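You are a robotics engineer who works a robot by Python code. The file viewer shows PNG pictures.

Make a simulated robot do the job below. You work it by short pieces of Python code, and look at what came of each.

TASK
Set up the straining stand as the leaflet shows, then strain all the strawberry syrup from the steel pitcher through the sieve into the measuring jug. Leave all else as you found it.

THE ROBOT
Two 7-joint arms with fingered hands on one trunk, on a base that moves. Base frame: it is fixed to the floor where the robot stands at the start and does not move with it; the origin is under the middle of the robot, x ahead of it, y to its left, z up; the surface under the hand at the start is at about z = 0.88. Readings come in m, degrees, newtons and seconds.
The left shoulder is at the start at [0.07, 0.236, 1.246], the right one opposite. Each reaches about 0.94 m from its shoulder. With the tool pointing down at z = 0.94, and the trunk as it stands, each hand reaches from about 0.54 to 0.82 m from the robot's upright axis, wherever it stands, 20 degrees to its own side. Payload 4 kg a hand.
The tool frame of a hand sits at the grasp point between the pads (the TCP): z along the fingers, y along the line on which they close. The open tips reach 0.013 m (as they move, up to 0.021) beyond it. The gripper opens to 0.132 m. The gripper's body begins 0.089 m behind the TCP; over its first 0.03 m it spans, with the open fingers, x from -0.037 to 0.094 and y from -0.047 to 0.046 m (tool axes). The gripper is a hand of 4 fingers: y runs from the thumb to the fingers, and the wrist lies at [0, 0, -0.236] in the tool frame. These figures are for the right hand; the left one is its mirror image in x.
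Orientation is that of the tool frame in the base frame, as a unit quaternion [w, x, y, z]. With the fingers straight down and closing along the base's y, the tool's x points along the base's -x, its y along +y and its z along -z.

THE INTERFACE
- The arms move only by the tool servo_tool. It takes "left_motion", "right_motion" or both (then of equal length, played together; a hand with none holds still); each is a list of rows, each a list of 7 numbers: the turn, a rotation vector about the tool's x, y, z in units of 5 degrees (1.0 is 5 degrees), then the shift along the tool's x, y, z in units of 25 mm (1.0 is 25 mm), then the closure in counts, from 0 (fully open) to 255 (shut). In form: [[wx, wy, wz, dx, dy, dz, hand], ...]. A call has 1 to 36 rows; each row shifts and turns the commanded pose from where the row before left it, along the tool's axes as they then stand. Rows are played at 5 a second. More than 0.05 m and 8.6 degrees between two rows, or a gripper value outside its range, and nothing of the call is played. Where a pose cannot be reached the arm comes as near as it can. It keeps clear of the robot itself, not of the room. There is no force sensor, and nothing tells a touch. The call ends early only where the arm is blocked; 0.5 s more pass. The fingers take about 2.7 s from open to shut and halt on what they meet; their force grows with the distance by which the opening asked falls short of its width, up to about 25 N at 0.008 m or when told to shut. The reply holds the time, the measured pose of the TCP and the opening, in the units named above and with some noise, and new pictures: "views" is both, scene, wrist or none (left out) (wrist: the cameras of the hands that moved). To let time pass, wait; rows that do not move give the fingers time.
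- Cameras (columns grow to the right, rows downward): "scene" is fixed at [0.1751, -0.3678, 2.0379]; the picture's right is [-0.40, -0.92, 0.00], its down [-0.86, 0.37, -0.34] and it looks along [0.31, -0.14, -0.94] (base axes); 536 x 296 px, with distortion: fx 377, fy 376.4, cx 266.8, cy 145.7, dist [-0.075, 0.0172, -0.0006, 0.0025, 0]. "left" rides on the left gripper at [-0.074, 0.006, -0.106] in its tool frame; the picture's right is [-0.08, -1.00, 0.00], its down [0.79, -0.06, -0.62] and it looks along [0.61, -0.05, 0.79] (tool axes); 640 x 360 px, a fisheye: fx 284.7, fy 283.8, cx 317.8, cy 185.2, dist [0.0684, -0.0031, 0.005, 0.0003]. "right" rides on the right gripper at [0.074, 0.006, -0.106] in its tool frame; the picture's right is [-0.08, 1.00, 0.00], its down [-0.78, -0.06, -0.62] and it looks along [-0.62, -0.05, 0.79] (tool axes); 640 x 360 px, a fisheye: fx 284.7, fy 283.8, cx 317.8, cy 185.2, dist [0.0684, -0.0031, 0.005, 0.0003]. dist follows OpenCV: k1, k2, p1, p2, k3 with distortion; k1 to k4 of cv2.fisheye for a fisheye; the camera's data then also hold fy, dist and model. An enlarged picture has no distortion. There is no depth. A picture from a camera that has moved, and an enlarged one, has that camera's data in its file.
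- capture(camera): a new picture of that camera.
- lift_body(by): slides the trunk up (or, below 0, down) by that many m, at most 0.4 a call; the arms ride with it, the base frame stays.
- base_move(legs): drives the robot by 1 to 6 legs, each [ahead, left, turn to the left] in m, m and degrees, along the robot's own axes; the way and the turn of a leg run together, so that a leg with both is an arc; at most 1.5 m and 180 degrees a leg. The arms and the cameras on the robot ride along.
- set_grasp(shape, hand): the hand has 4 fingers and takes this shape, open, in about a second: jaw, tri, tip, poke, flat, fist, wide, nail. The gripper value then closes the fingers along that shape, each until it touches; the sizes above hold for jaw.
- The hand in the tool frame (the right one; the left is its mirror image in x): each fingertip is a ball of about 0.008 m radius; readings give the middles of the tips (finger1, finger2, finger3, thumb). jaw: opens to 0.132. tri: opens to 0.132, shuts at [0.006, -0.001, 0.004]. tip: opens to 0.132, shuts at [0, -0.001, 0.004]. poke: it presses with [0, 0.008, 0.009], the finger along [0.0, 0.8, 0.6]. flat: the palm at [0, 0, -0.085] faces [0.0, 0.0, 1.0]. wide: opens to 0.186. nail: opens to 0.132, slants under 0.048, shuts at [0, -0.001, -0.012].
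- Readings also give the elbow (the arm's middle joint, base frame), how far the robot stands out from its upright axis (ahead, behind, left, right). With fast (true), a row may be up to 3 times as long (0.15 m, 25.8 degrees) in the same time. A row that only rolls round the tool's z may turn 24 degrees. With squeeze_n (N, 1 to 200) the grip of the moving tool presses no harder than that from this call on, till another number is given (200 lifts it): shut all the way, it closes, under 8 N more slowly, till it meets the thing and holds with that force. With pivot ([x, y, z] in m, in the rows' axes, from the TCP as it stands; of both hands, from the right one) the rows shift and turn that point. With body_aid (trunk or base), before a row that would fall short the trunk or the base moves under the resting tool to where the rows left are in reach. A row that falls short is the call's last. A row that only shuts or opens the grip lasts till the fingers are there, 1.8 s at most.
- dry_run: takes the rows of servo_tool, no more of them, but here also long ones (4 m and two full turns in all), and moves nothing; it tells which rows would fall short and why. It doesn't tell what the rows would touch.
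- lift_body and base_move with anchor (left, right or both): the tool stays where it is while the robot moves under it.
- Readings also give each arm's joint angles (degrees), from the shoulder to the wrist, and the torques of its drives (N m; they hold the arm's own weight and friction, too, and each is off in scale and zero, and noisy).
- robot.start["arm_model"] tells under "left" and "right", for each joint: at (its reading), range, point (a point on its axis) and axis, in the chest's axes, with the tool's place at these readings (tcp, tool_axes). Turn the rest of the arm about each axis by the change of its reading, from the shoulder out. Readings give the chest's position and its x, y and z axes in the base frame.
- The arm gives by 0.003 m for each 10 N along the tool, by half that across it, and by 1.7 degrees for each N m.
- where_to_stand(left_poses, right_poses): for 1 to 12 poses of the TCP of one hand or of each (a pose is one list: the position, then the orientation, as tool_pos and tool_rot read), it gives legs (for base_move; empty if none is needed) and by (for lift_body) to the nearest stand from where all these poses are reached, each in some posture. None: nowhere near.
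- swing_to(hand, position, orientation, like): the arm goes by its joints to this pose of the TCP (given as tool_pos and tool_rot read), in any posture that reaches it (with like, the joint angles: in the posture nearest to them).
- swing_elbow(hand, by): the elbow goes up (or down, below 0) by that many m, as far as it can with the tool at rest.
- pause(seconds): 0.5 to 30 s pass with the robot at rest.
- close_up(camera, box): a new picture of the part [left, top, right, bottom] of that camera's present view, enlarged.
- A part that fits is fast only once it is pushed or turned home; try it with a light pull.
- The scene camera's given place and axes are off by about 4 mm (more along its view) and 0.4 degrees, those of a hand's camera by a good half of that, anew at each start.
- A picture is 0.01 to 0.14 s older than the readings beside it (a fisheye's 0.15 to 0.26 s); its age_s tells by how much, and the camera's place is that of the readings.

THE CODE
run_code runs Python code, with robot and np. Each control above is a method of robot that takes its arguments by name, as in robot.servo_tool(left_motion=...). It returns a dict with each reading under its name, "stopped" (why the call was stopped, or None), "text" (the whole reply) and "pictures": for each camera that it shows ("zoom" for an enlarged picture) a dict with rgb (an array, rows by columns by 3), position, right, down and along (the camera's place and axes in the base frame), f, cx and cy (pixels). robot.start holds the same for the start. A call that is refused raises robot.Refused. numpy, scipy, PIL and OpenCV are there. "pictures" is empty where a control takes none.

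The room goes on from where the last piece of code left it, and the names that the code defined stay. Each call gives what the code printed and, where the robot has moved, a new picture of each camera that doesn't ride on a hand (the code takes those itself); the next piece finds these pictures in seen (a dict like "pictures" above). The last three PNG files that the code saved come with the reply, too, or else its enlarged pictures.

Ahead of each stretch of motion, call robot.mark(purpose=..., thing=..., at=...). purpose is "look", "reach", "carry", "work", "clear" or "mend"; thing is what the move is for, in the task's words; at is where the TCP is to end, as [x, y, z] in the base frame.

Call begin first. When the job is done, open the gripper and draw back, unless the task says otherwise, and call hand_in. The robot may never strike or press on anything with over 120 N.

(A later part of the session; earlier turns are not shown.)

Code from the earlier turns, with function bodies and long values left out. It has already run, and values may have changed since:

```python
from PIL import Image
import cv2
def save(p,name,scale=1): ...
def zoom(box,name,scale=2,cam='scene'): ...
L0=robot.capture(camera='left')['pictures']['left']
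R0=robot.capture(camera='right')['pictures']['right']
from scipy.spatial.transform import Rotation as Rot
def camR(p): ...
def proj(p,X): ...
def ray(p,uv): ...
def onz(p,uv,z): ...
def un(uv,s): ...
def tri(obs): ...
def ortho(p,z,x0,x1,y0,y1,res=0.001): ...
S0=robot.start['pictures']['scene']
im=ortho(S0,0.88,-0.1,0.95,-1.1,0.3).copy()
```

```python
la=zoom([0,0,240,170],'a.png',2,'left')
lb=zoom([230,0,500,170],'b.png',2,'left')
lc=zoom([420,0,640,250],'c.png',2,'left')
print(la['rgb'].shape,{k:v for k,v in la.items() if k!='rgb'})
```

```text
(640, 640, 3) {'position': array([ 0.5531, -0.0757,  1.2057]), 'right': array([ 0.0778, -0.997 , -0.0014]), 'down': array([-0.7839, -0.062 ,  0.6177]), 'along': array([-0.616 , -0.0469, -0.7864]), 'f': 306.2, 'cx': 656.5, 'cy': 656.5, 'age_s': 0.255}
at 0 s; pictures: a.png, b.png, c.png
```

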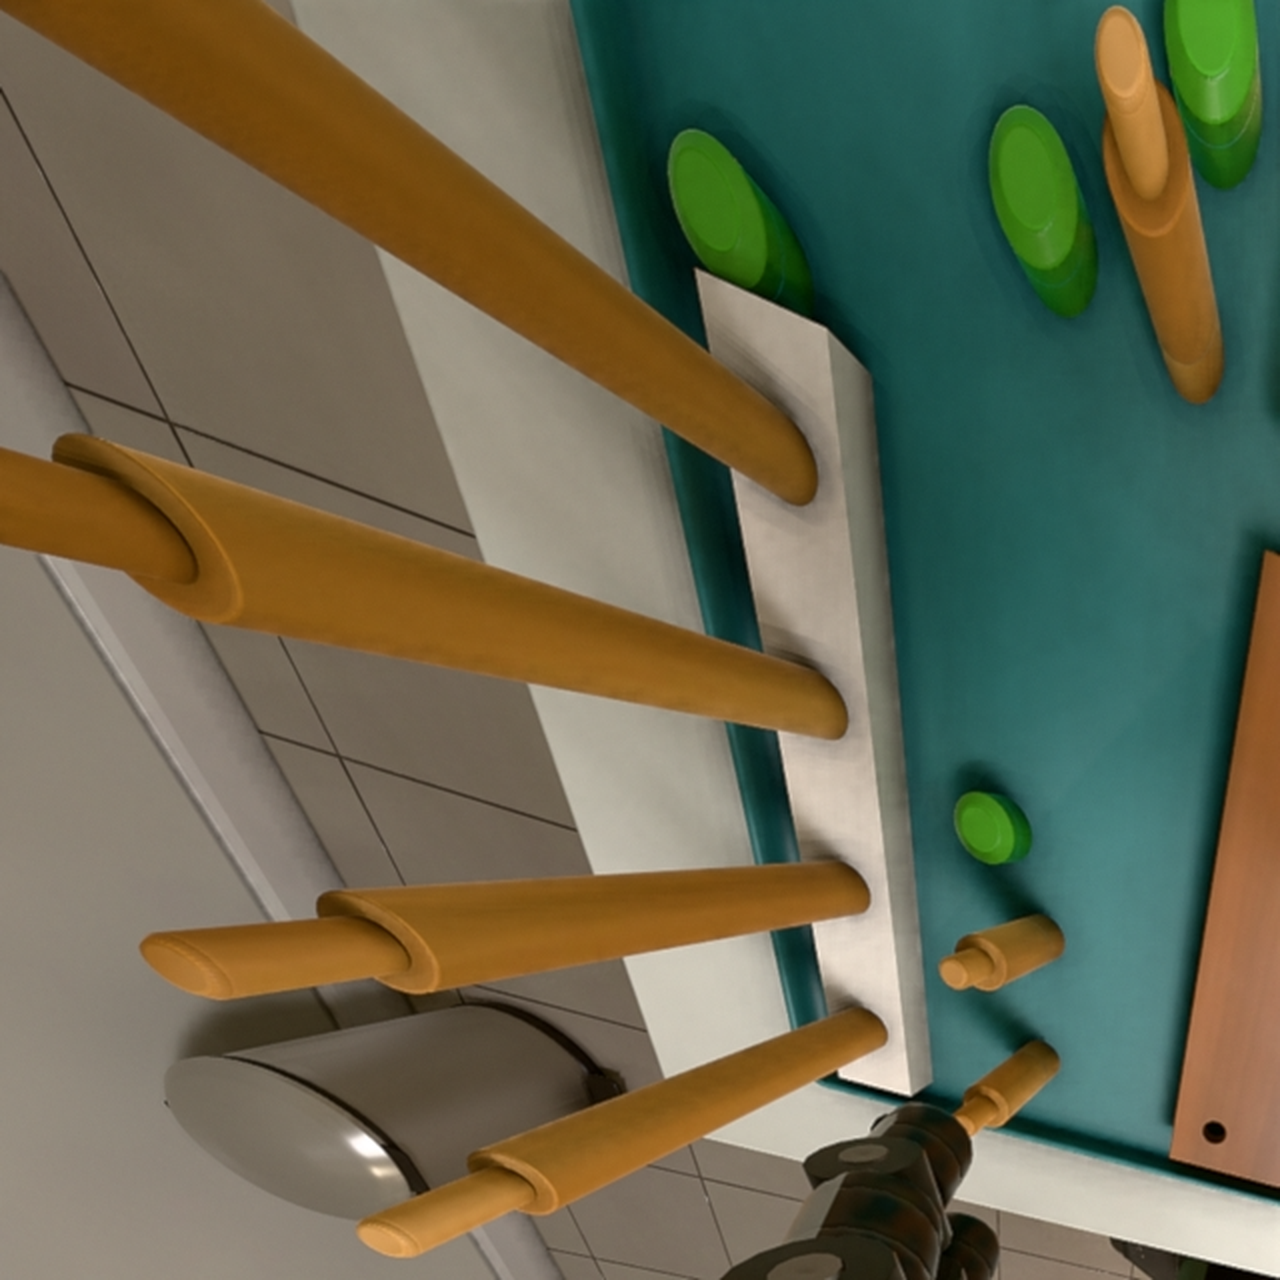

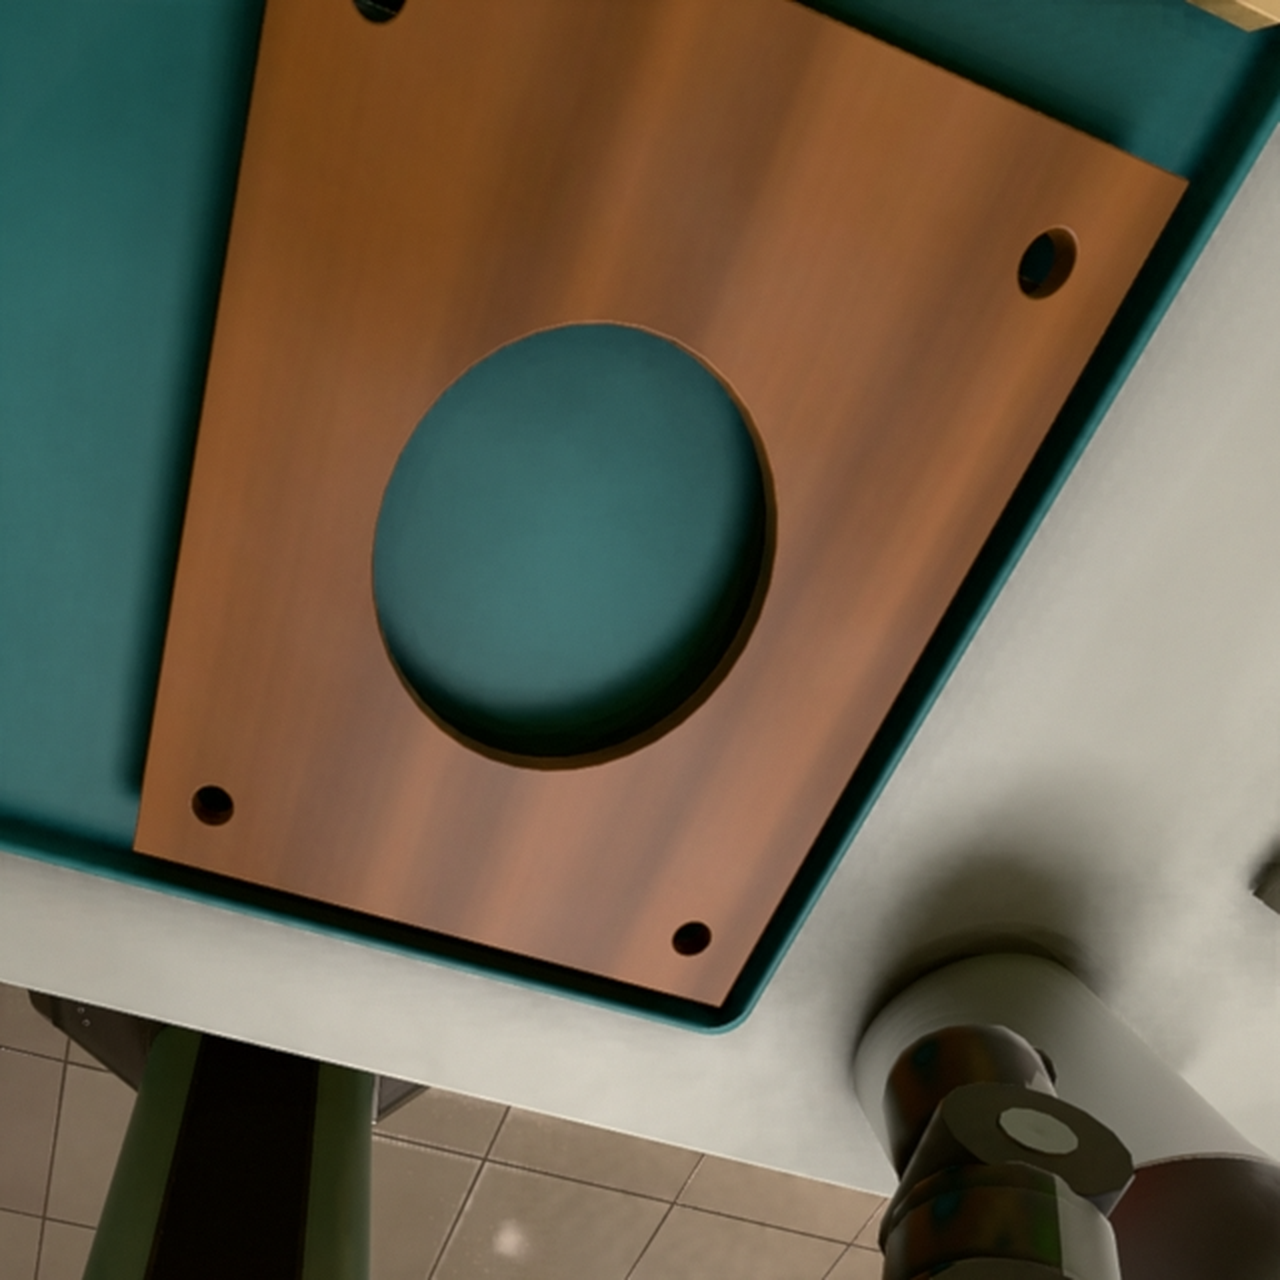

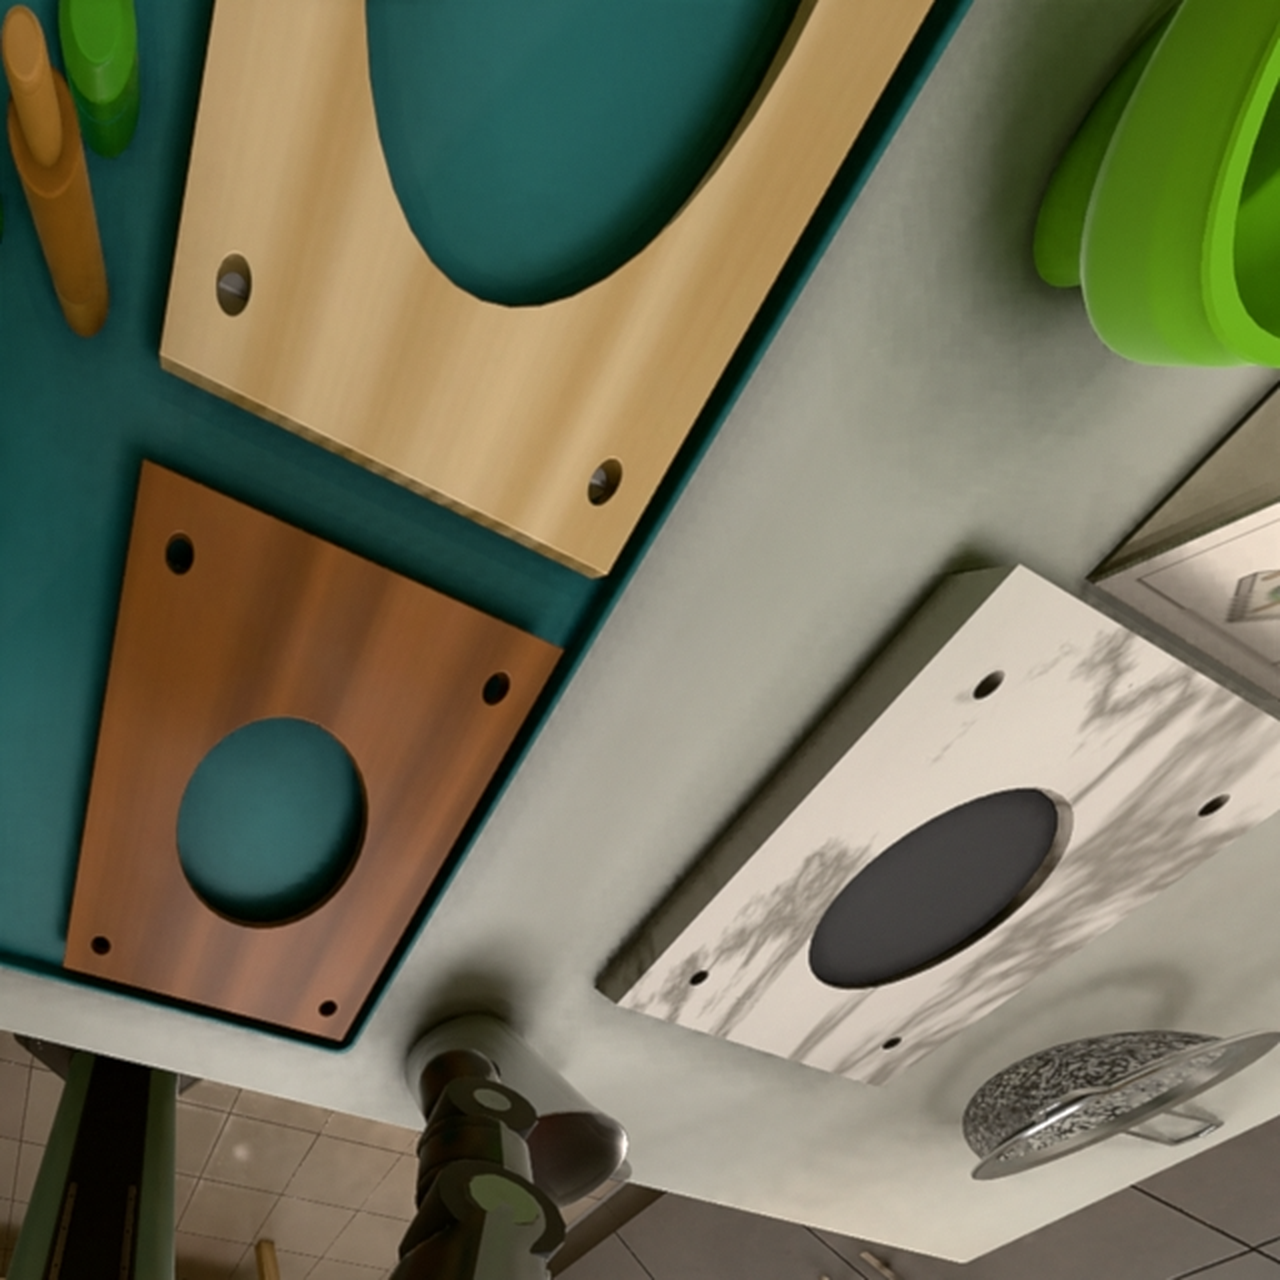

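```python
import time
t0=time.time()
def vcam(p,f,cx,cy): return dict(position=np.array(p['position'],float),right=p['right'],down=p['down'],along=p['along'],f=f,cx=cx,cy=cy)
def warp(src,dst,W,H):
    uu,vv=np.meshgrid(np.arange(W),np.arange(H))
    d=ray(dst,np.stack([uu.ravel(),vv.ravel()],1))
    uv=proj(src,src['position']+d).astype(np.float32)
    return uv[:,0].reshape(H,W),uv[:,1].reshape(H,W)
def mosaic(box,cam='scene',k=6):
    x0,y0,x1,y1=box; tw,th=536/k,296/k
    nx=max(1,int(np.ceil((x1-x0-4)/(tw-4)))); ny=max(1,int(np.ceil((y1-y0-4)/(th-4))))
    tiles=[]
    for yy in (np.linspace(y0,y1-th,ny) if ny>1 else [(y0+y1-th)/2]):
        for xx in (np.linspace(x0,x1-tw,nx) if nx>1 else [(x0+x1-tw)/2]):
            tiles.append(robot.close_up(camera=cam,box=[max(0,xx),max(0,yy),min(536,xx+tw),min(296,yy+th)])['pictures']['zoom'])
    f=377*k
    v=vcam(tiles[0],f,0,0)
    cs=proj(v,v['position']+ray(S0,[[x0,y0],[x1,y0],[x0,y1],[x1,y1]]))
    lo=np.floor(cs.min(0)); hi=np.ceil(cs.max(0)); W,H=(hi-lo).astype(int)
    v['cx'],v['cy']=-lo[0],-lo[1]
    acc=np.zeros((H,W,3),np.float32); ws=np.zeros((H,W),np.float32)
    for t in tiles:
        s=f/t['f']; M=np.array([[s,0,v['cx']-s*t['cx']],[0,s,v['cy']-s*t['cy']]])
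        h_,w_=t['rgb'].shape[:2]
        w=np.minimum.outer(np.minimum(np.arange(h_),np.arange(h_)[::-1]),np.minimum(np.arange(w_),np.arange(w_)[::-1])).astype(np.float32)
        w=cv2.warpAffine(np.clip(w-1,0,20),M,(W,H))
        acc+=cv2.warpAffine(t['rgb'].astype(np.float32),M,(W,H),flags=cv2.INTER_CUBIC,borderMode=cv2.BORDER_REPLICATE)*w[...,None]; ws+=w
    v['rgb']=np.clip(acc/np.maximum(ws,1e-6)[...,None],0,255).astype(np.uint8)
    return v
M0=mosaic([35,50,450,275])
print(M0['rgb'].shape,M0['cx'],M0['cy'],time.time()-t0)
def crop(p,x0,y0,x1,y1,name,s=1,grid=None,pts=None,lines=None):
    x0,y0,x1,y1=[int(round(t)) for t in (x0,y0,x1,y1)]
    M=np.array([[s,0,-x0*s+(s-1)/2],[0,s,-y0*s+(s-1)/2]],float)
    im=cv2.warpAffine(p['rgb'],M,(int((x1-x0)*s),int((y1-y0)*s)),flags=cv2.INTER_CUBIC)
    T=lambda uv:(np.asarray(uv,float)-[x0,y0]+0.5)*s-0.5
    if grid:
        for x in range((x0//grid+1)*grid,x1,grid):
            c=int(round(T([x,0])[0])); cv2.line(im,(c,0),(c,8),(255,255,0),1); cv2.putText(im,str(x),(c-12,22),0,0.4,(255,255,0),1)
            for y in range((y0//grid+1)*grid,y1,grid):
                r=int(round(T([0,y])[1])); im[max(r-1,0):r+1,max(c-1,0):c+1]=(255,255,0)
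        for y in range((y0//grid+1)*grid,y1,grid):
            r=int(round(T([0,y])[1])); cv2.line(im,(0,r),(8,r),(255,255,0),1); cv2.putText(im,str(y),(10,r+4),0,0.4,(255,255,0),1)
    if lines is not None:
        for L in lines:
            q=T(proj(p,L)); cv2.polylines(im,[np.round(np.clip(q,-5e3,5e3)*16).astype(np.int32)],False,(255,0,255),1,cv2.LINE_AA,4)
    if pts is not None:
        for q in T(proj(p,pts)): cv2.drawMarker(im,tuple(int(round(t)) for t in q),(255,0,0),cv2.MARKER_CROSS,9,1)
    if name: Image.fromarray(im).save(name)
    return im
crop(M0,0,200,1100,1380,'a.png',1.2,50)
crop(M0,850,150,1800,1250,'b.png',1.2,50)
crop(M0,1700,0,2550,1100,'c.png',1.2,50)
```

```text
(1406, 2575, 3) 1451.0 596.0 24.878437042236328
at 0 s; pictures: a.png, b.png, c.png
```

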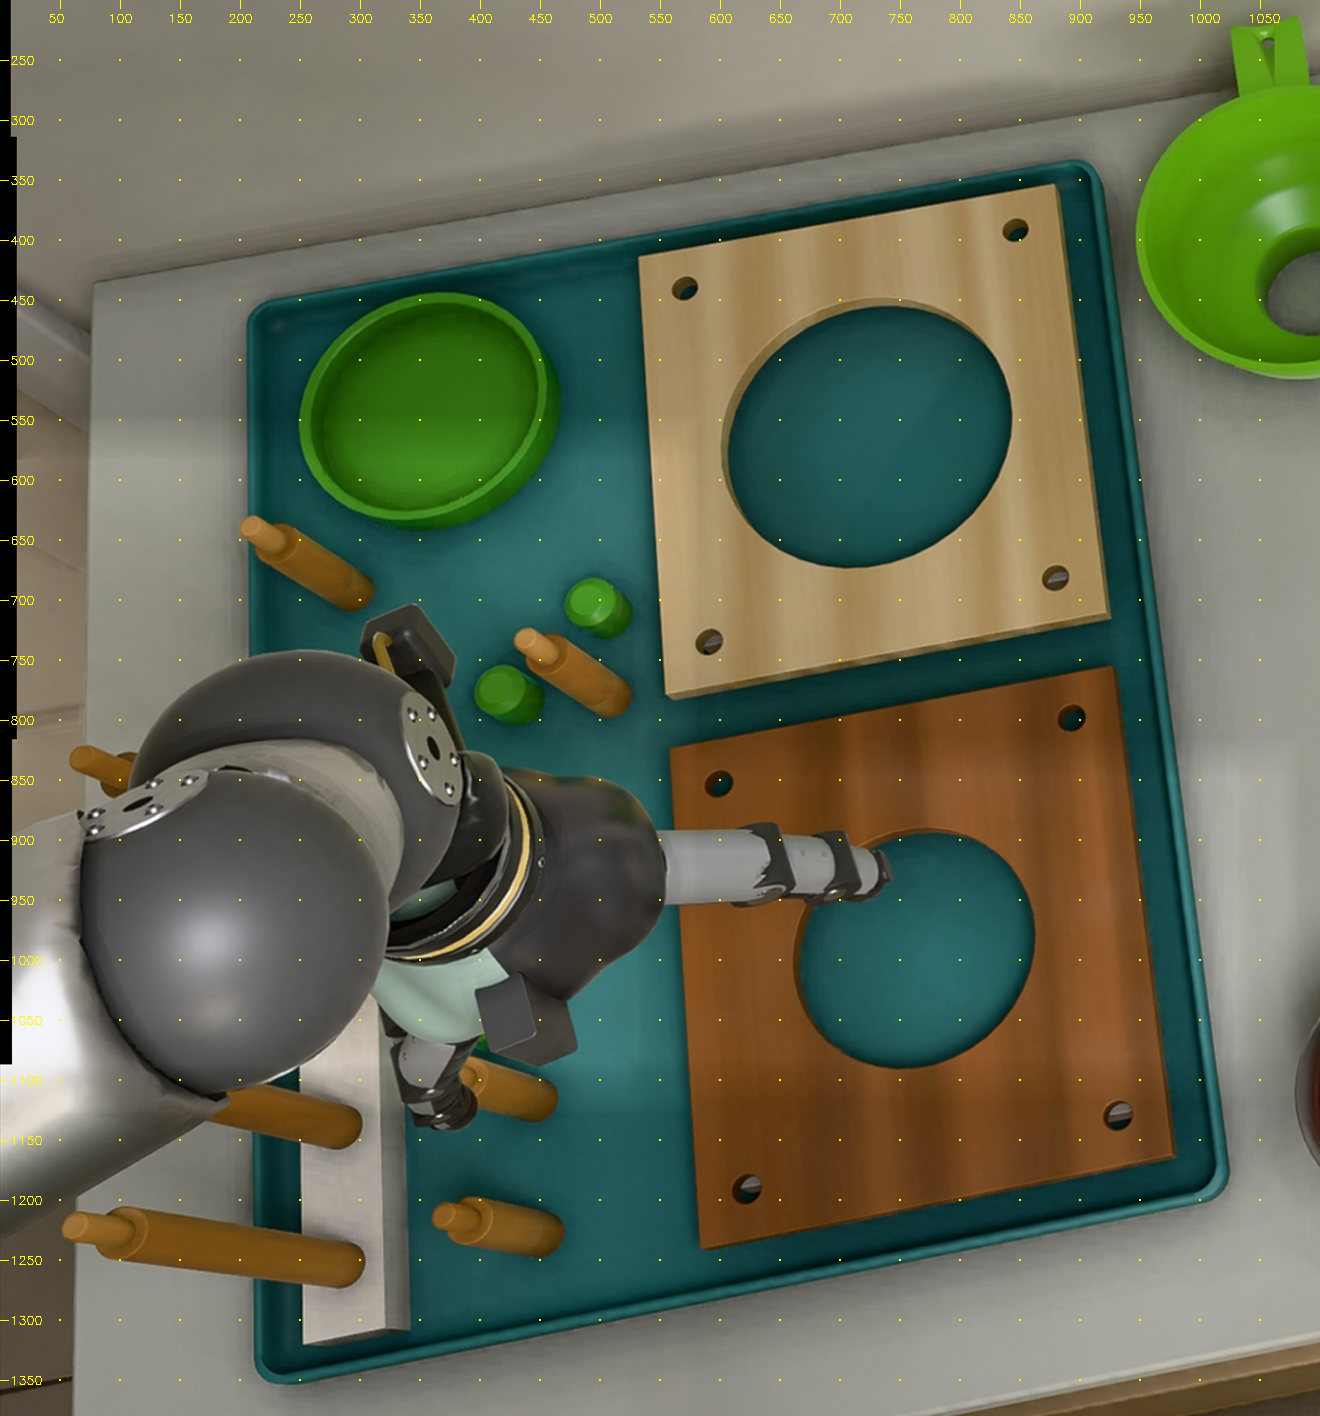

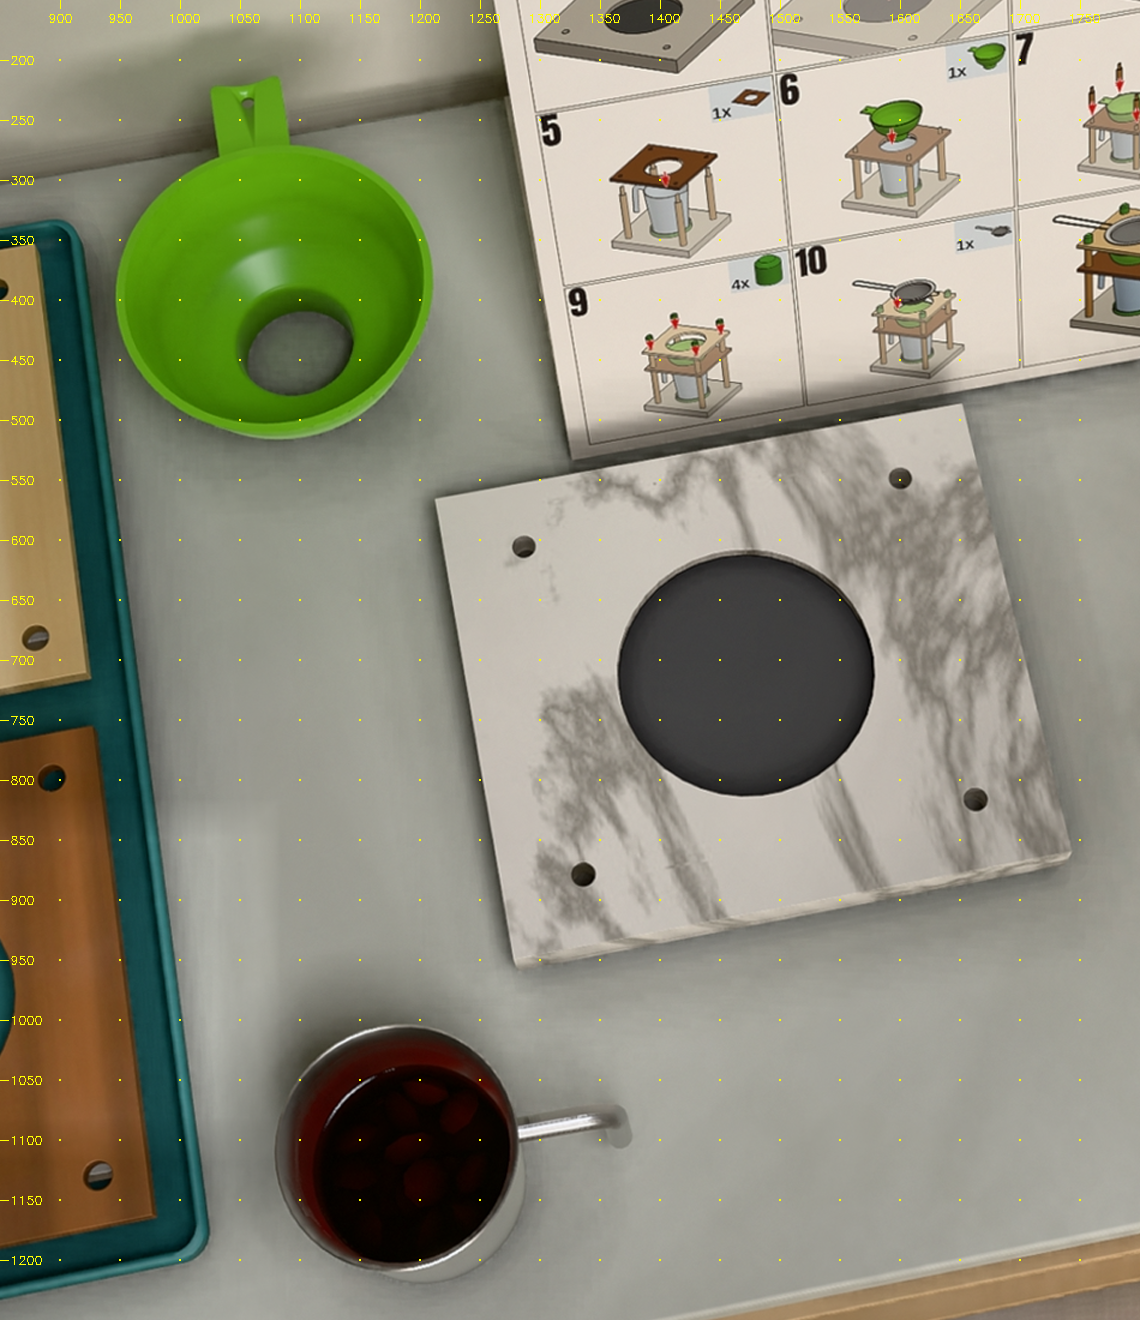

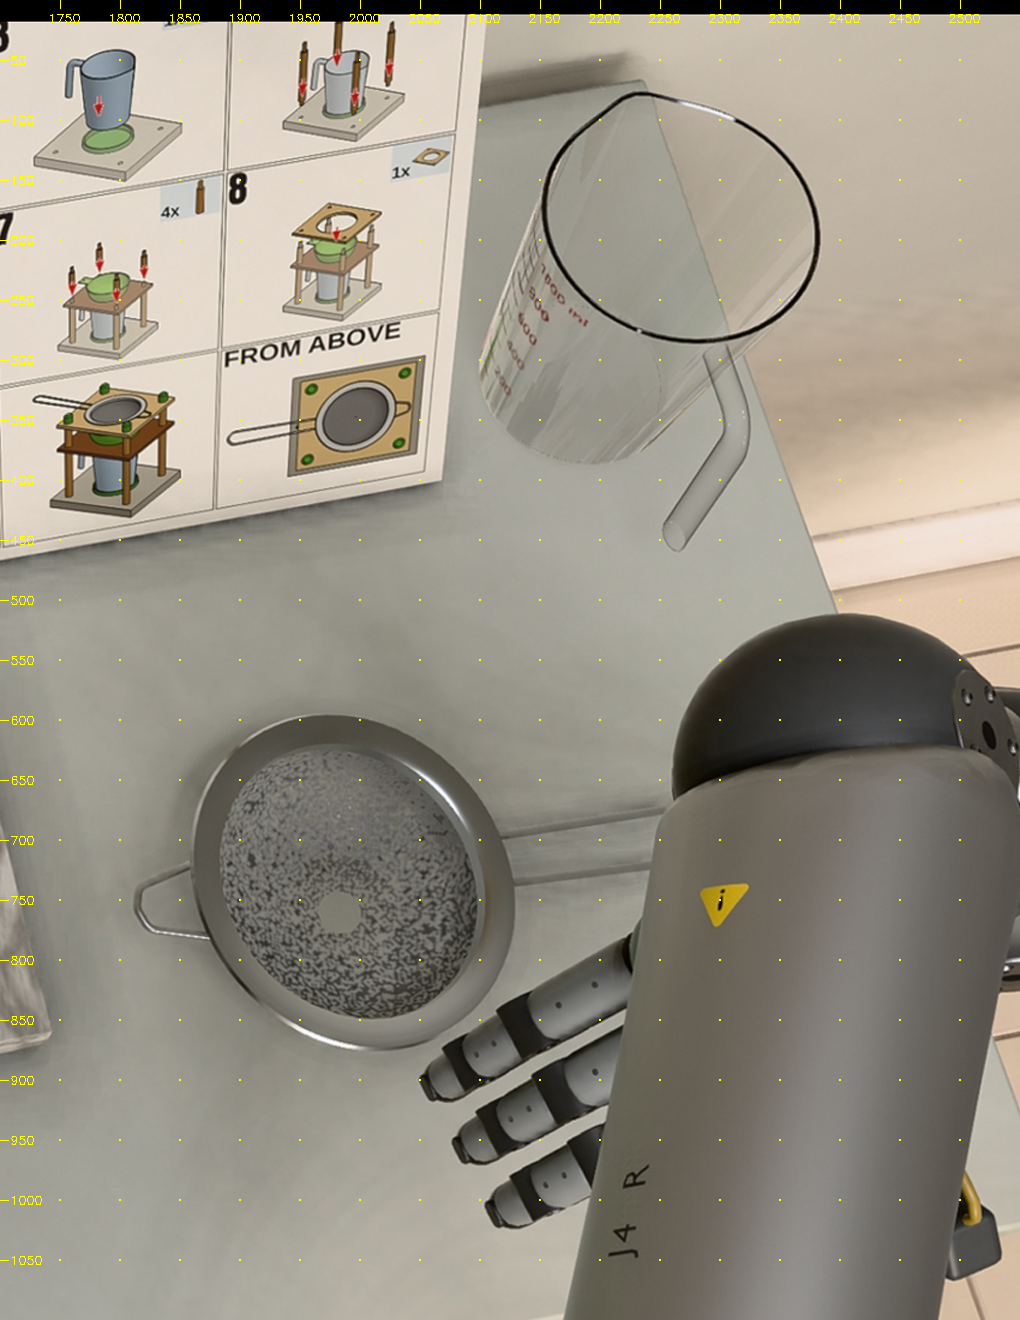

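```python
for i in range(3):
    r=robot.capture(camera='left'); print(r['text'][:400]); print(r['pictures']['left']['position'],r['pictures']['left']['along'])
print(r.keys())
r=robot.dry_run(left_motion=[[0,0,0,-14,3.5,7,0]])
print(r['text'])
print([m for m in dir(robot) if not m.startswith('_')])
```

```text
taken
[ 0.5531 -0.0757  1.2057] [-0.616  -0.0469 -0.7864]
taken
[ 0.5531 -0.0757  1.2057] [-0.616  -0.0469 -0.7864]
taken
[ 0.5531 -0.0757  1.2057] [-0.616  -0.0469 -0.7864]
dict_keys(['stopped', 'text', 'taken', 'pictures'])
left hand would fall short: row 1 (row 1: joint 2, 3 at its end (1 is at the shoulder); short by 0.179 m and 0.0 degrees; no clear posture reaches the last pose from here; it does with the base 0.2 m ahead and 0.0 to the left; with body_aid the robot looks for a place from which the rows are in reach)
left fingertips at the last pose, as now bent (base frame): [[0.85, 0.081, 0.922], [0.827, 0.081, 0.922], [0.804, 0.081, 0.922], [0.827, -0.069, 0.923]]
['Refused', 'start']
at 0 s; pictures: scene
```

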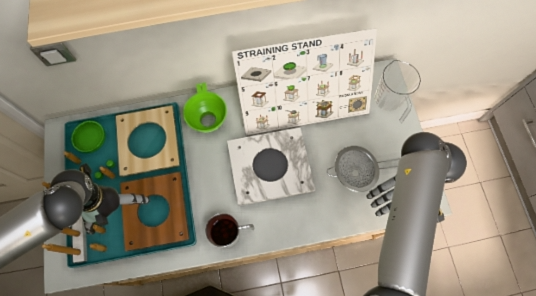

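```python
za=zoom([0,0,300,110],'a.png',2.5)
zb=zoom([100,200,460,296],'b.png',2.5)
# counter edges from the mosaic
for uv in [(79,436),(1270,232),(2235,68),(1300,1250),(1800,1170),(1100,1313)]:
    print(uv,onz(M0,uv,0.88))
th=np.radians(-12.2); U=np.array([np.cos(th),np.sin(th),0]); V=np.array([-np.sin(th),np.cos(th),0]); Z=np.array([0,0,1.])
for uv in [(30,45),(150,25),(280,2),(30,0)]:
    d=ray(S0,uv)[0]
    print(uv,[ (u,np.round((S0['position']+d*(u-S0['position']@U)/(d@U))@np.array([V,Z]).T,3).tolist()) for u in (0.55,0.6,0.65,0.7,0.8,0.89)])
```

```text
(79, 436) [0.9508 0.1309 0.88  ]
(1270, 232) [ 0.8054 -0.5273  0.88  ]
(2235, 68) [ 0.6792 -1.0945  0.88  ]
(1300, 1250) [ 0.2739 -0.3296  0.88  ]
(1800, 1170) [ 0.2102 -0.5727  0.88  ]
(1100, 1313) [ 0.2853 -0.2288  0.88  ]
(30, 45) [(0.55, [-0.103, 1.682]), (0.6, [-0.066, 1.623]), (0.65, [-0.029, 1.564]), (0.7, [0.007, 1.505]), (0.8, [0.08, 1.387]), (0.89, [0.146, 1.28])]
(150, 25) [(0.55, [-0.243, 1.678]), (0.6, [-0.23, 1.619]), (0.65, [-0.217, 1.559]), (0.7, [-0.204, 1.499]), (0.8, [-0.177, 1.38]), (0.89, [-0.154, 1.272])]
(280, 2) [(0.55, [-0.398, 1.68]), (0.6, [-0.411, 1.621]), (0.65, [-0.423, 1.562]), (0.7, [-0.436, 1.502]), (0.8, [-0.461, 1.384]), (0.89, [-0.484, 1.277])]
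(30, 0) [(0.55, [-0.14, 1.748]), (0.6, [-0.11, 1.699]), (0.65, [-0.08, 1.651]), (0.7, [-0.05, 1.603]), (0.8, [0.011, 1.506]), (0.89, [0.065, 1.42])]
at 0 s; pictures: a.png, b.png
```

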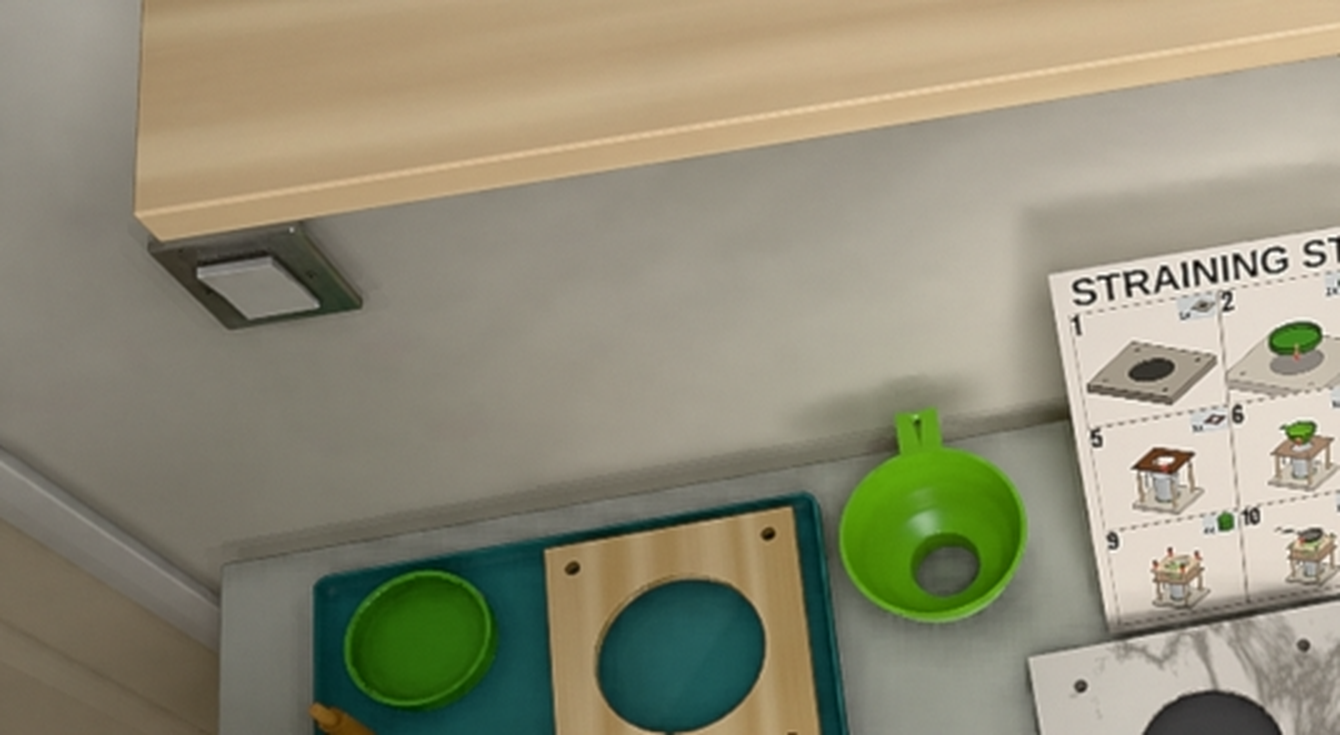

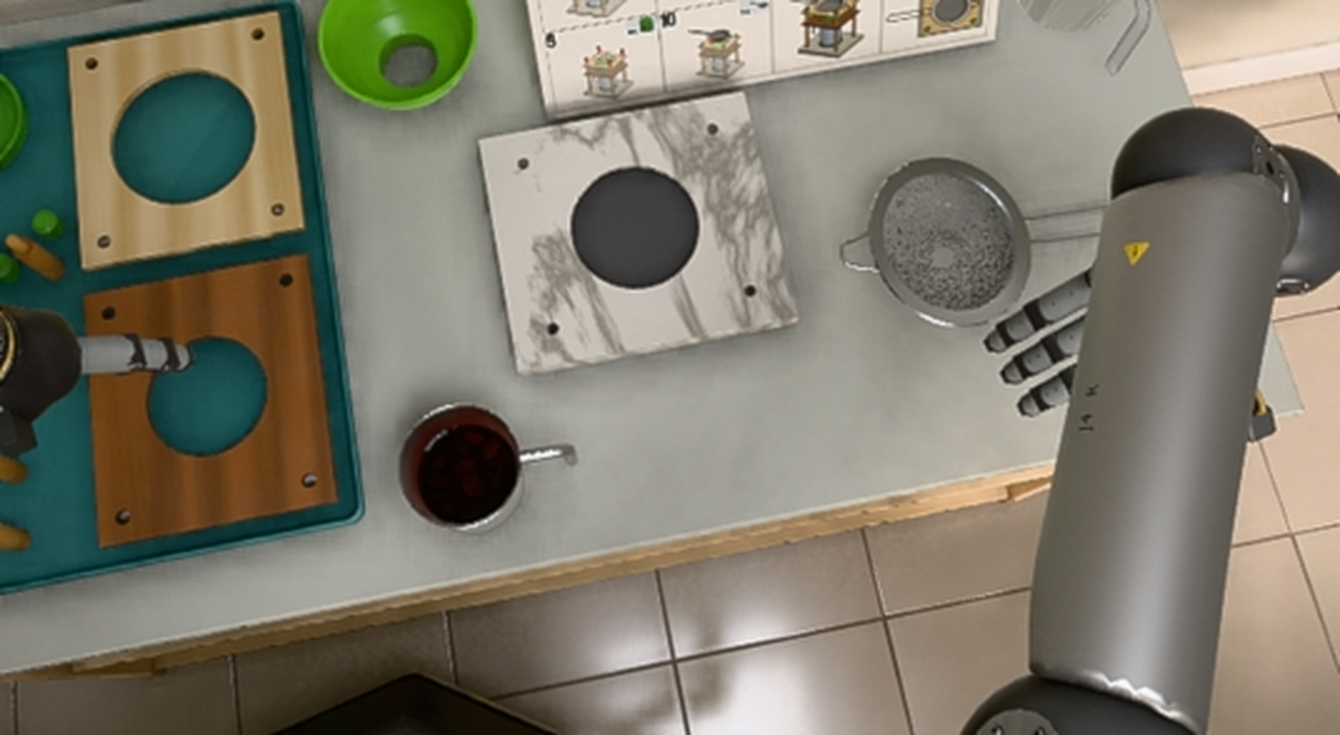

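```python
from scipy.optimize import least_squares
from scipy.ndimage import map_coordinates, gaussian_filter
CAMNOW={'left':L0,'right':R0,'scene':S0}
def cu(cam,X,half=None,full=None):
    """close-up round a 3D point; half = half box width in px of the plain picture"""
    P=full or CAMNOW[cam]; H,W=P['rgb'].shape[:2]
    uv=proj(P,X)[0]; hw=half or W/12; hh=hw*H/W if cam=='scene' else hw*H/W
    x0=np.clip(uv[0]-hw,0,W-2*hw); y0=np.clip(uv[1]-hh,0,H-2*hh)
    p=robot.close_up(camera=cam,box=[float(x0),float(y0),float(x0+2*hw),float(y0+2*hh)])['pictures']['zoom']
    p['cam']=cam
    return p
def circ(c,r,n=72,a0=0,a1=360,R=None):
    a=np.radians(np.linspace(a0,a1,n)); q=np.stack([r*np.cos(a),r*np.sin(a),0*a],1)
    if R is not None: q=q@R.T
    return np.asarray(c,float)+q
def seg(a,b,n=20,t0=0,t1=1):
    return np.asarray(a,float)+np.linspace(t0,t1,n)[:,None]*(np.asarray(b,float)-np.asarray(a,float))
def sm(p,sig=0.8):
    key='_sm%g'%sig
    if key not in p: p[key]=np.stack([gaussian_filter(p['rgb'][...,i].astype(np.float32),sig) for i in range(3)],-1)
    return p[key]
def edges(p,curve,w=6,thr=3,wt=None,sig=0.8,prefer=0.0):
    """for each point of a 3D curve the edge along the picture normal; returns uv, normal, ok"""
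    q=proj(p,curve); t=np.gradient(q,axis=0); t/=np.linalg.norm(t,axis=1)[:,None]+1e-12; n=np.stack([t[:,1],-t[:,0]],1)
    s=np.arange(-w-1,w+1.01,0.25); P=q[:,None,:]+s[None,:,None]*n[:,None,:]
    im=sm(p,sig); H,W=im.shape[:2]
    val=np.stack([map_coordinates(im[...,i],[P[...,1],P[...,0]],order=1,mode='nearest') for i in range(3)],-1)
    d=(val[:,8:]-val[:,:-8])/2; ss=s[4:-4]
    g=np.linalg.norm(d,axis=-1) if wt is None else d@np.asarray(wt,float)
    k=np.argmax(g*np.exp(-prefer*(ss/w)**2),1); ar=np.arange(len(k)); kk=np.clip(k,2,len(ss)-3)
    a,b,c=g[ar,kk-2],g[ar,kk],g[ar,kk+2]; off=np.clip(0.5*(a-c)/np.minimum(a-2*b+c,-1e-6),-1,1)*0.5
    e=q+(ss[kk]+off)[:,None]*n
    ok=(g[ar,k]>thr)&(k>0)&(k<len(ss)-1)&(q[:,0]>2)&(q[:,0]<W-3)&(q[:,1]>2)&(q[:,1]<H-3)
    return e,n,ok
def fit(model,x0,ws=(10,5,3),thr=3,prior=None,verbose=True,fs=0.7,sig=0.8):
    """model(x)-> list of (pic,curve[,wt])"""
    x=np.array(x0,float)
    for w in ws:
        E=[edges(m[0],m[1],w,thr,m[2] if len(m)>2 else None,sig) for m in model(x)]
        def res(x):
            r=[np.sum((proj(m[0],m[1])-e)*n,1)[ok] for m,(e,n,ok) in zip(model(x),E)]
            if prior is not None: r.append(prior(x))
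            return np.concatenate(r)
        s=least_squares(res,x,loss='cauchy',f_scale=max(fs,w/5),x_scale=1e-3,diff_step=None); x=s.x
    r=res(x)
    if verbose: print('  fit n=%d/%d med=%.2f in=%.2f'%(len(r),sum(len(e[0]) for e in E),np.median(np.abs(r)),np.mean(np.abs(r)<1)),np.round(x,4))
    return x
def hole(p,c,r,ws=(10,5,3),freer=True,verbose=True,wt=None,arc=(0,360)):
    z=c[2]
    x=fit(lambda x:[(p,circ([x[0],x[1],z],x[2] if freer else r,60,*arc),wt)],[c[0],c[1],r],ws,verbose=verbose)
    return np.array([x[0],x[1],z]),x[2]
def show(p,X,half,name=None,size=500,lines=None,pts=None,grid=None):
    uv=proj(p,X)[0]; return crop(p,uv[0]-half,uv[1]-half,uv[0]-half+2*half,uv[1]-half+2*half,name,size/(2*half),grid,pts,lines)[:size,:size]
def sheet(ims,name,cols=3):
    h=max(i.shape[0] for i in ims); w=max(i.shape[1] for i in ims); rows=(len(ims)+cols-1)//cols
    S=np.zeros((rows*h,min(cols,len(ims))*w,3),np.uint8)
    for k,i in enumerate(ims): S[(k//cols)*h:(k//cols)*h+i.shape[0],(k%cols)*w:(k%cols)*w+i.shape[1]]=i
    Image.fromarray(S).save(name)
# rough triangulation
baseuv=[(1286,605),(1600,548),(1662,816),(1336,878)]
print('base FL',tri([(M0,baseuv[0]),(lc,un((989,685),2))]))
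print('base FR',tri([(M0,baseuv[1]),(lc,un((1213,804),2))]))
print('base NR',tri([(M0,baseuv[2]),(lc,un((893,1043),2)),(R0,un((884,1048-720),2))]))
print('base NL',tri([(M0,baseuv[3]),(lc,un((699,977),2))]))
print('base FR r',tri([(M0,baseuv[1]),(R0,un((820,1186-720),2))]))
darkuv=[(599,853),(893,798),(931,1130),(622,1190)]
for uv,q in zip(darkuv,[(179,553),(496,688),(328,1008),(100,944)]): print('dark',tri([(M0,uv),(lc,un(q,2))]))
lightuv=[(570,440),(846,392),(879,681),(591,735)]
for uv,q in zip(lightuv[2:],[(604,481),(233,284)]): print('light',tri([(M0,uv),(lc,un(q,2))]))
print('post1 top',tri([(M0,(63,1223)),(la,un((386,1239),2))]))
print('short1 top',tri([(M0,(373,1215)),(L0,(170,106))]))
print('short3 top',tri([(M0,(439,733)),(la,un((1121,52),2))]))
print('cap top',tri([(M0,(414,774)),(la,un((1026,178),2))]))
print('rack',tri([(M0,(252,1320)),(la,un((838,1077),2))]),tri([(M0,(320,1307)),(la,un((912,1095),2))]),tri([(M0,(342,1308)),(la,un((932,1085),2))]))
print('table corner',tri([(lc,un((970,1262),2)),(S0,(450,214))]))
```

```text
base FL (array([ 0.5845, -0.4489,  0.8986]), [0.0016, 0.0016])
base FR (array([ 0.5481, -0.617 ,  0.8982]), [0.0022, 0.0022])
base NR (array([ 0.4003, -0.5792,  0.9063]), [0.0048, 0.0031, 0.0036])
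base NL (array([ 0.4358, -0.4168,  0.8985]), [0.0009, 0.0009])
base FR r (array([ 0.5391, -0.6116,  0.9175]), [0.0006, 0.0006])
dark (array([ 0.6016, -0.07  ,  0.8871]), [0.0008, 0.0008])
dark (array([ 0.5666, -0.2216,  0.8967]), [0.0005, 0.0005])
dark (array([ 0.3969, -0.1845,  0.9004]), [0.0005, 0.0005])
dark (array([ 0.4297, -0.0352,  0.9006]), [0.0019, 0.0019])
light (array([ 0.6311, -0.2352,  0.8962]), [0.0012, 0.0012])
light (array([ 0.6686, -0.0836,  0.8825]), [0.0009, 0.0009])
post1 top (array([0.4665, 0.1205, 1.0897]), [0.0016, 0.0016])
short1 top (array([0.4506, 0.054 , 0.9673]), [0.0027, 0.0027])
short3 top (array([ 0.6834, -0.0225,  0.9258]), [0.002, 0.002])
cap top (array([0.7373, 0.0476, 0.7617]), [0.0, 0.0])
rack (array([0.4424, 0.1434, 0.9037]), [0.0022, 0.0022]) (array([0.4356, 0.1129, 0.901 ]), [0.0017, 0.0017]) (array([0.435 , 0.1111, 0.8836]), [0.0023, 0.0023])
table corner (array([ 0.1275, -0.9728,  0.8737]), [0.0048, 0.0048])
at 0 s; pictures: none, as the robot has not moved
```

```python
AM=robot.start['arm_model']
def rotm(a,t):
    K=np.array([[0,-a[2],a[1]],[a[2],0,-a[0]],[-a[1],a[0],0]]); return np.eye(3)+np.sin(t)*K+(1-np.cos(t))*K@K
KM={}
for h in AM:
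    m=AM[h]; ax=np.array(m['axis']); ax/=np.linalg.norm(ax,axis=1)[:,None]
    Rt=np.array(m['tool_axes']).T; u_,s_,vt=np.linalg.svd(Rt)
    KM[h]=dict(at=np.array(m['at']),rng=np.array(m['range']),pt=np.array(m['point']),ax=ax,tcp=np.array(m['tcp']),Rt=u_@vt)
def fk(h,q):
    k=KM[h]; R=np.eye(3); t=np.zeros(3); P=[];A=[]
    for i in range(7):
        p=R@k['pt'][i]+t; a=R@k['ax'][i]; P.append(p);A.append(a)
        Ri=rotm(a,np.radians(q[i]-k['at'][i])); R=Ri@R; t=Ri@(t-p)+p
    return R@k['tcp']+t,R@k['Rt'],np.array(P),np.array(A)
def ik(h,p,R,q0,margin=3,it=80,center=0.0):
    k=KM[h]; lo=k['rng'][:,0]+margin; hi=k['rng'][:,1]-margin; q=np.clip(np.array(q0,float),lo,hi)
    for i in range(it):
        pp,RR,P,A=fk(h,q); e=np.r_[p-pp,0.3*Rot.from_matrix(R@RR.T).as_rotvec()]
        if np.linalg.norm(e)<2e-4 and (center==0 or i>25): break
        J=np.vstack([np.cross(A,pp-P).T,0.3*A.T]); act=np.ones(7)
        for _ in range(3):
            Ja=J*act; Jp=Ja.T@np.linalg.inv(Ja@Ja.T+1e-4*np.eye(6)); dq=Jp@e
            if center and i<=25:
                xx=(2*q-lo-hi)/(hi-lo); dq+=(np.eye(7)-Jp@Ja)@(-center*xx**3*act)
            bad=((q<=lo+1e-6)&(dq<0))|((q>=hi-1e-6)&(dq>0))
            if not (bad&(act>0)).any(): break
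            act[bad]=0
        dq*=min(1,0.35/max(np.abs(dq).max(),1e-9)); q=np.clip(q+np.degrees(dq),lo,hi)
    return q,np.linalg.norm(e)
def marg(h,q): r=KM[h]['rng']; return np.minimum(q-r[:,0],r[:,1]-q).min()
for h in KM:
    p,R,P,A=fk(h,np.zeros(7)); print(h,p,'\n',R,'\n',P,'\n',A)
def Rz(d): return Rot.from_euler('z',d,degrees=True).as_matrix()
RD=np.diag([-1.,1,-1])
rng=np.random.default_rng(0)
def best(h,p,R,n=8,seeds=()):
    k=KM[h]; out=[]
    for s in list(seeds)+[k['at']]+[rng.uniform(k['rng'][:,0],k['rng'][:,1]) for _ in range(n)]:
        q,e=ik(h,p,R,s,center=0.3)
        if e<1e-3: out.append((marg(h,q),q))
    return max(out,key=lambda t:t[0]) if out else (-1,None)
t0=time.time()
for dz in (-0.33,-0.2,-0.08):
    print('dz',dz)
    for y in (0.45,0.3,0.15,0.0,-0.15,-0.3):
        print('%5.2f'%y,['%3.0f'%max(best('left',np.array([x,y,dz]),Rz(a)@RD,2)[0] for a in (0,)) for x in (0.25,0.3,0.35,0.4,0.45,0.5,0.55,0.6,0.65,0.7,0.75)])
print(time.time()-t0)
```

```text
left [ 0.0693  0.2363 -0.9426] 
 [[ 0.0001  1.      0.0025]
 [ 1.     -0.0001 -0.0026]
 [-0.0026  0.0025 -1.    ]] 
 [[ 0.067   0.1655  0.    ]
 [ 0.067   0.2387 -0.0002]
 [ 0.0673  0.2384 -0.1044]
 [ 0.0992  0.2378 -0.3475]
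 [ 0.0685  0.2371 -0.6277]
 [ 0.0687  0.2368 -0.7062]
 [ 0.0688  0.2368 -0.7612]] 
 [[ 0.     -1.      0.0026]
 [ 1.     -0.      0.0024]
 [-0.0024  0.0026  1.    ]
 [-0.0001 -1.      0.0027]
 [ 1.     -0.      0.0025]
 [-0.     -1.      0.0026]
 [-0.0025  0.0026  1.    ]]
right [ 0.0693 -0.2347 -0.9413] 
 [[-0.0001  1.      0.0023]
 [ 1.      0.0001 -0.0026]
 [-0.0026  0.0023 -1.    ]] 
 [[ 0.067  -0.159   0.0009]
 [ 0.067  -0.2323  0.001 ]
 [ 0.0673 -0.2326 -0.1032]
 [ 0.0992 -0.2333 -0.3463]
 [ 0.0685 -0.2339 -0.6265]
 [ 0.0687 -0.2341 -0.705 ]
 [ 0.0688 -0.2342 -0.76  ]] 
 [[ 0.     -1.      0.0026]
 [-1.     -0.     -0.0024]
 [ 0.0025 -0.0025 -1.    ]
 [ 0.     -1.      0.0025]
 [-1.     -0.0001 -0.0024]
 [ 0.0001 -1.      0.0025]
 [ 0.0023 -0.0026 -1.    ]]
dz -0.33
 0.45 ['  4', ' 10', '  5', ' 22', ' 12', ' 10', '  7', ' 16', '  9', ' -1', ' -1']
 0.30 [' -1', ' -1', '  3', '  3', '  5', '  7', ' 10', ' 13', ' 16', ' 12', ' 12']
 0.15 [' -1', ' -1', '  7', ' 13', ' 13', ' 14', ' 15', ' 16', ' 17', '  6', ' 14']
 0.00 ['  8', ' 14', ' 19', ' 18', ' 18', ' 17', ' 17', ' 17', ' 12', '  5', ' -1']
-0.15 ['  3', '  5', '  7', '  8', '  7', '  4', ' -1', ' -1', ' -1', ' -1', ' -1']
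-0.30 [' -1', ' -1', ' -1', ' -1', ' -1', ' -1', ' -1', ' -1', ' -1', ' -1', ' -1']
dz -0.2
 0.45 [' -1', '  8', ' -1', ' -1', ' 11', ' 13', '  3', ' 15', '  3', ' -1', ' -1']
 0.30 [' -1', ' -1', '  3', '  3', '  7', '  3', '  5', '  8', ' 10', '  3', '  3']
 0.15 [' -1', ' -1', '  5', ' 10', ' 10', ' 11', ' 12', ' 14', ' 14', '  3', '  5']
 0.00 ['  5', ' 12', ' 18', ' 18', ' 17', ' 17', ' 17', ' 18', '  6', ' -1', ' -1']
-0.15 ['  8', ' 10', ' 10', ' 10', '  8', '  4', ' -1', ' -1', ' -1', ' -1', ' -1']
-0.30 [' -1', ' -1', ' -1', ' -1', ' -1', ' -1', ' -1', ' -1', ' -1', ' -1', ' -1']
dz -0.08
 0.45 [' -1', ' -1', '  4', '  8', ' 10', ' -1', '  3', ' -1', ' -1', '  3', ' -1']
 0.30 [' -1', '  3', ' -1', '  3', '  3', '  3', '  3', '  3', '  3', ' -1', ' -1']
 0.15 [' -1', '  4', '  5', '  6', '  7', '  8', ' 11', ' 10', '  3', ' -1', ' -1']
 0.00 [' 13', ' 17', ' 16', ' 15', ' 15', ' 16', ' 19', '  7', ' -1', ' -1', ' -1']
-0.15 [' 14', ' 14', ' 13', ' 10', '  7', ' -1', ' -1', ' -1', ' -1', ' -1', ' -1']
-0.30 [' -1', ' -1', ' -1', ' -1', ' -1', ' -1', ' -1', ' -1', ' -1', ' -1', ' -1']
32.60802698135376
at 0 s; pictures: none, as the robot has not moved
```

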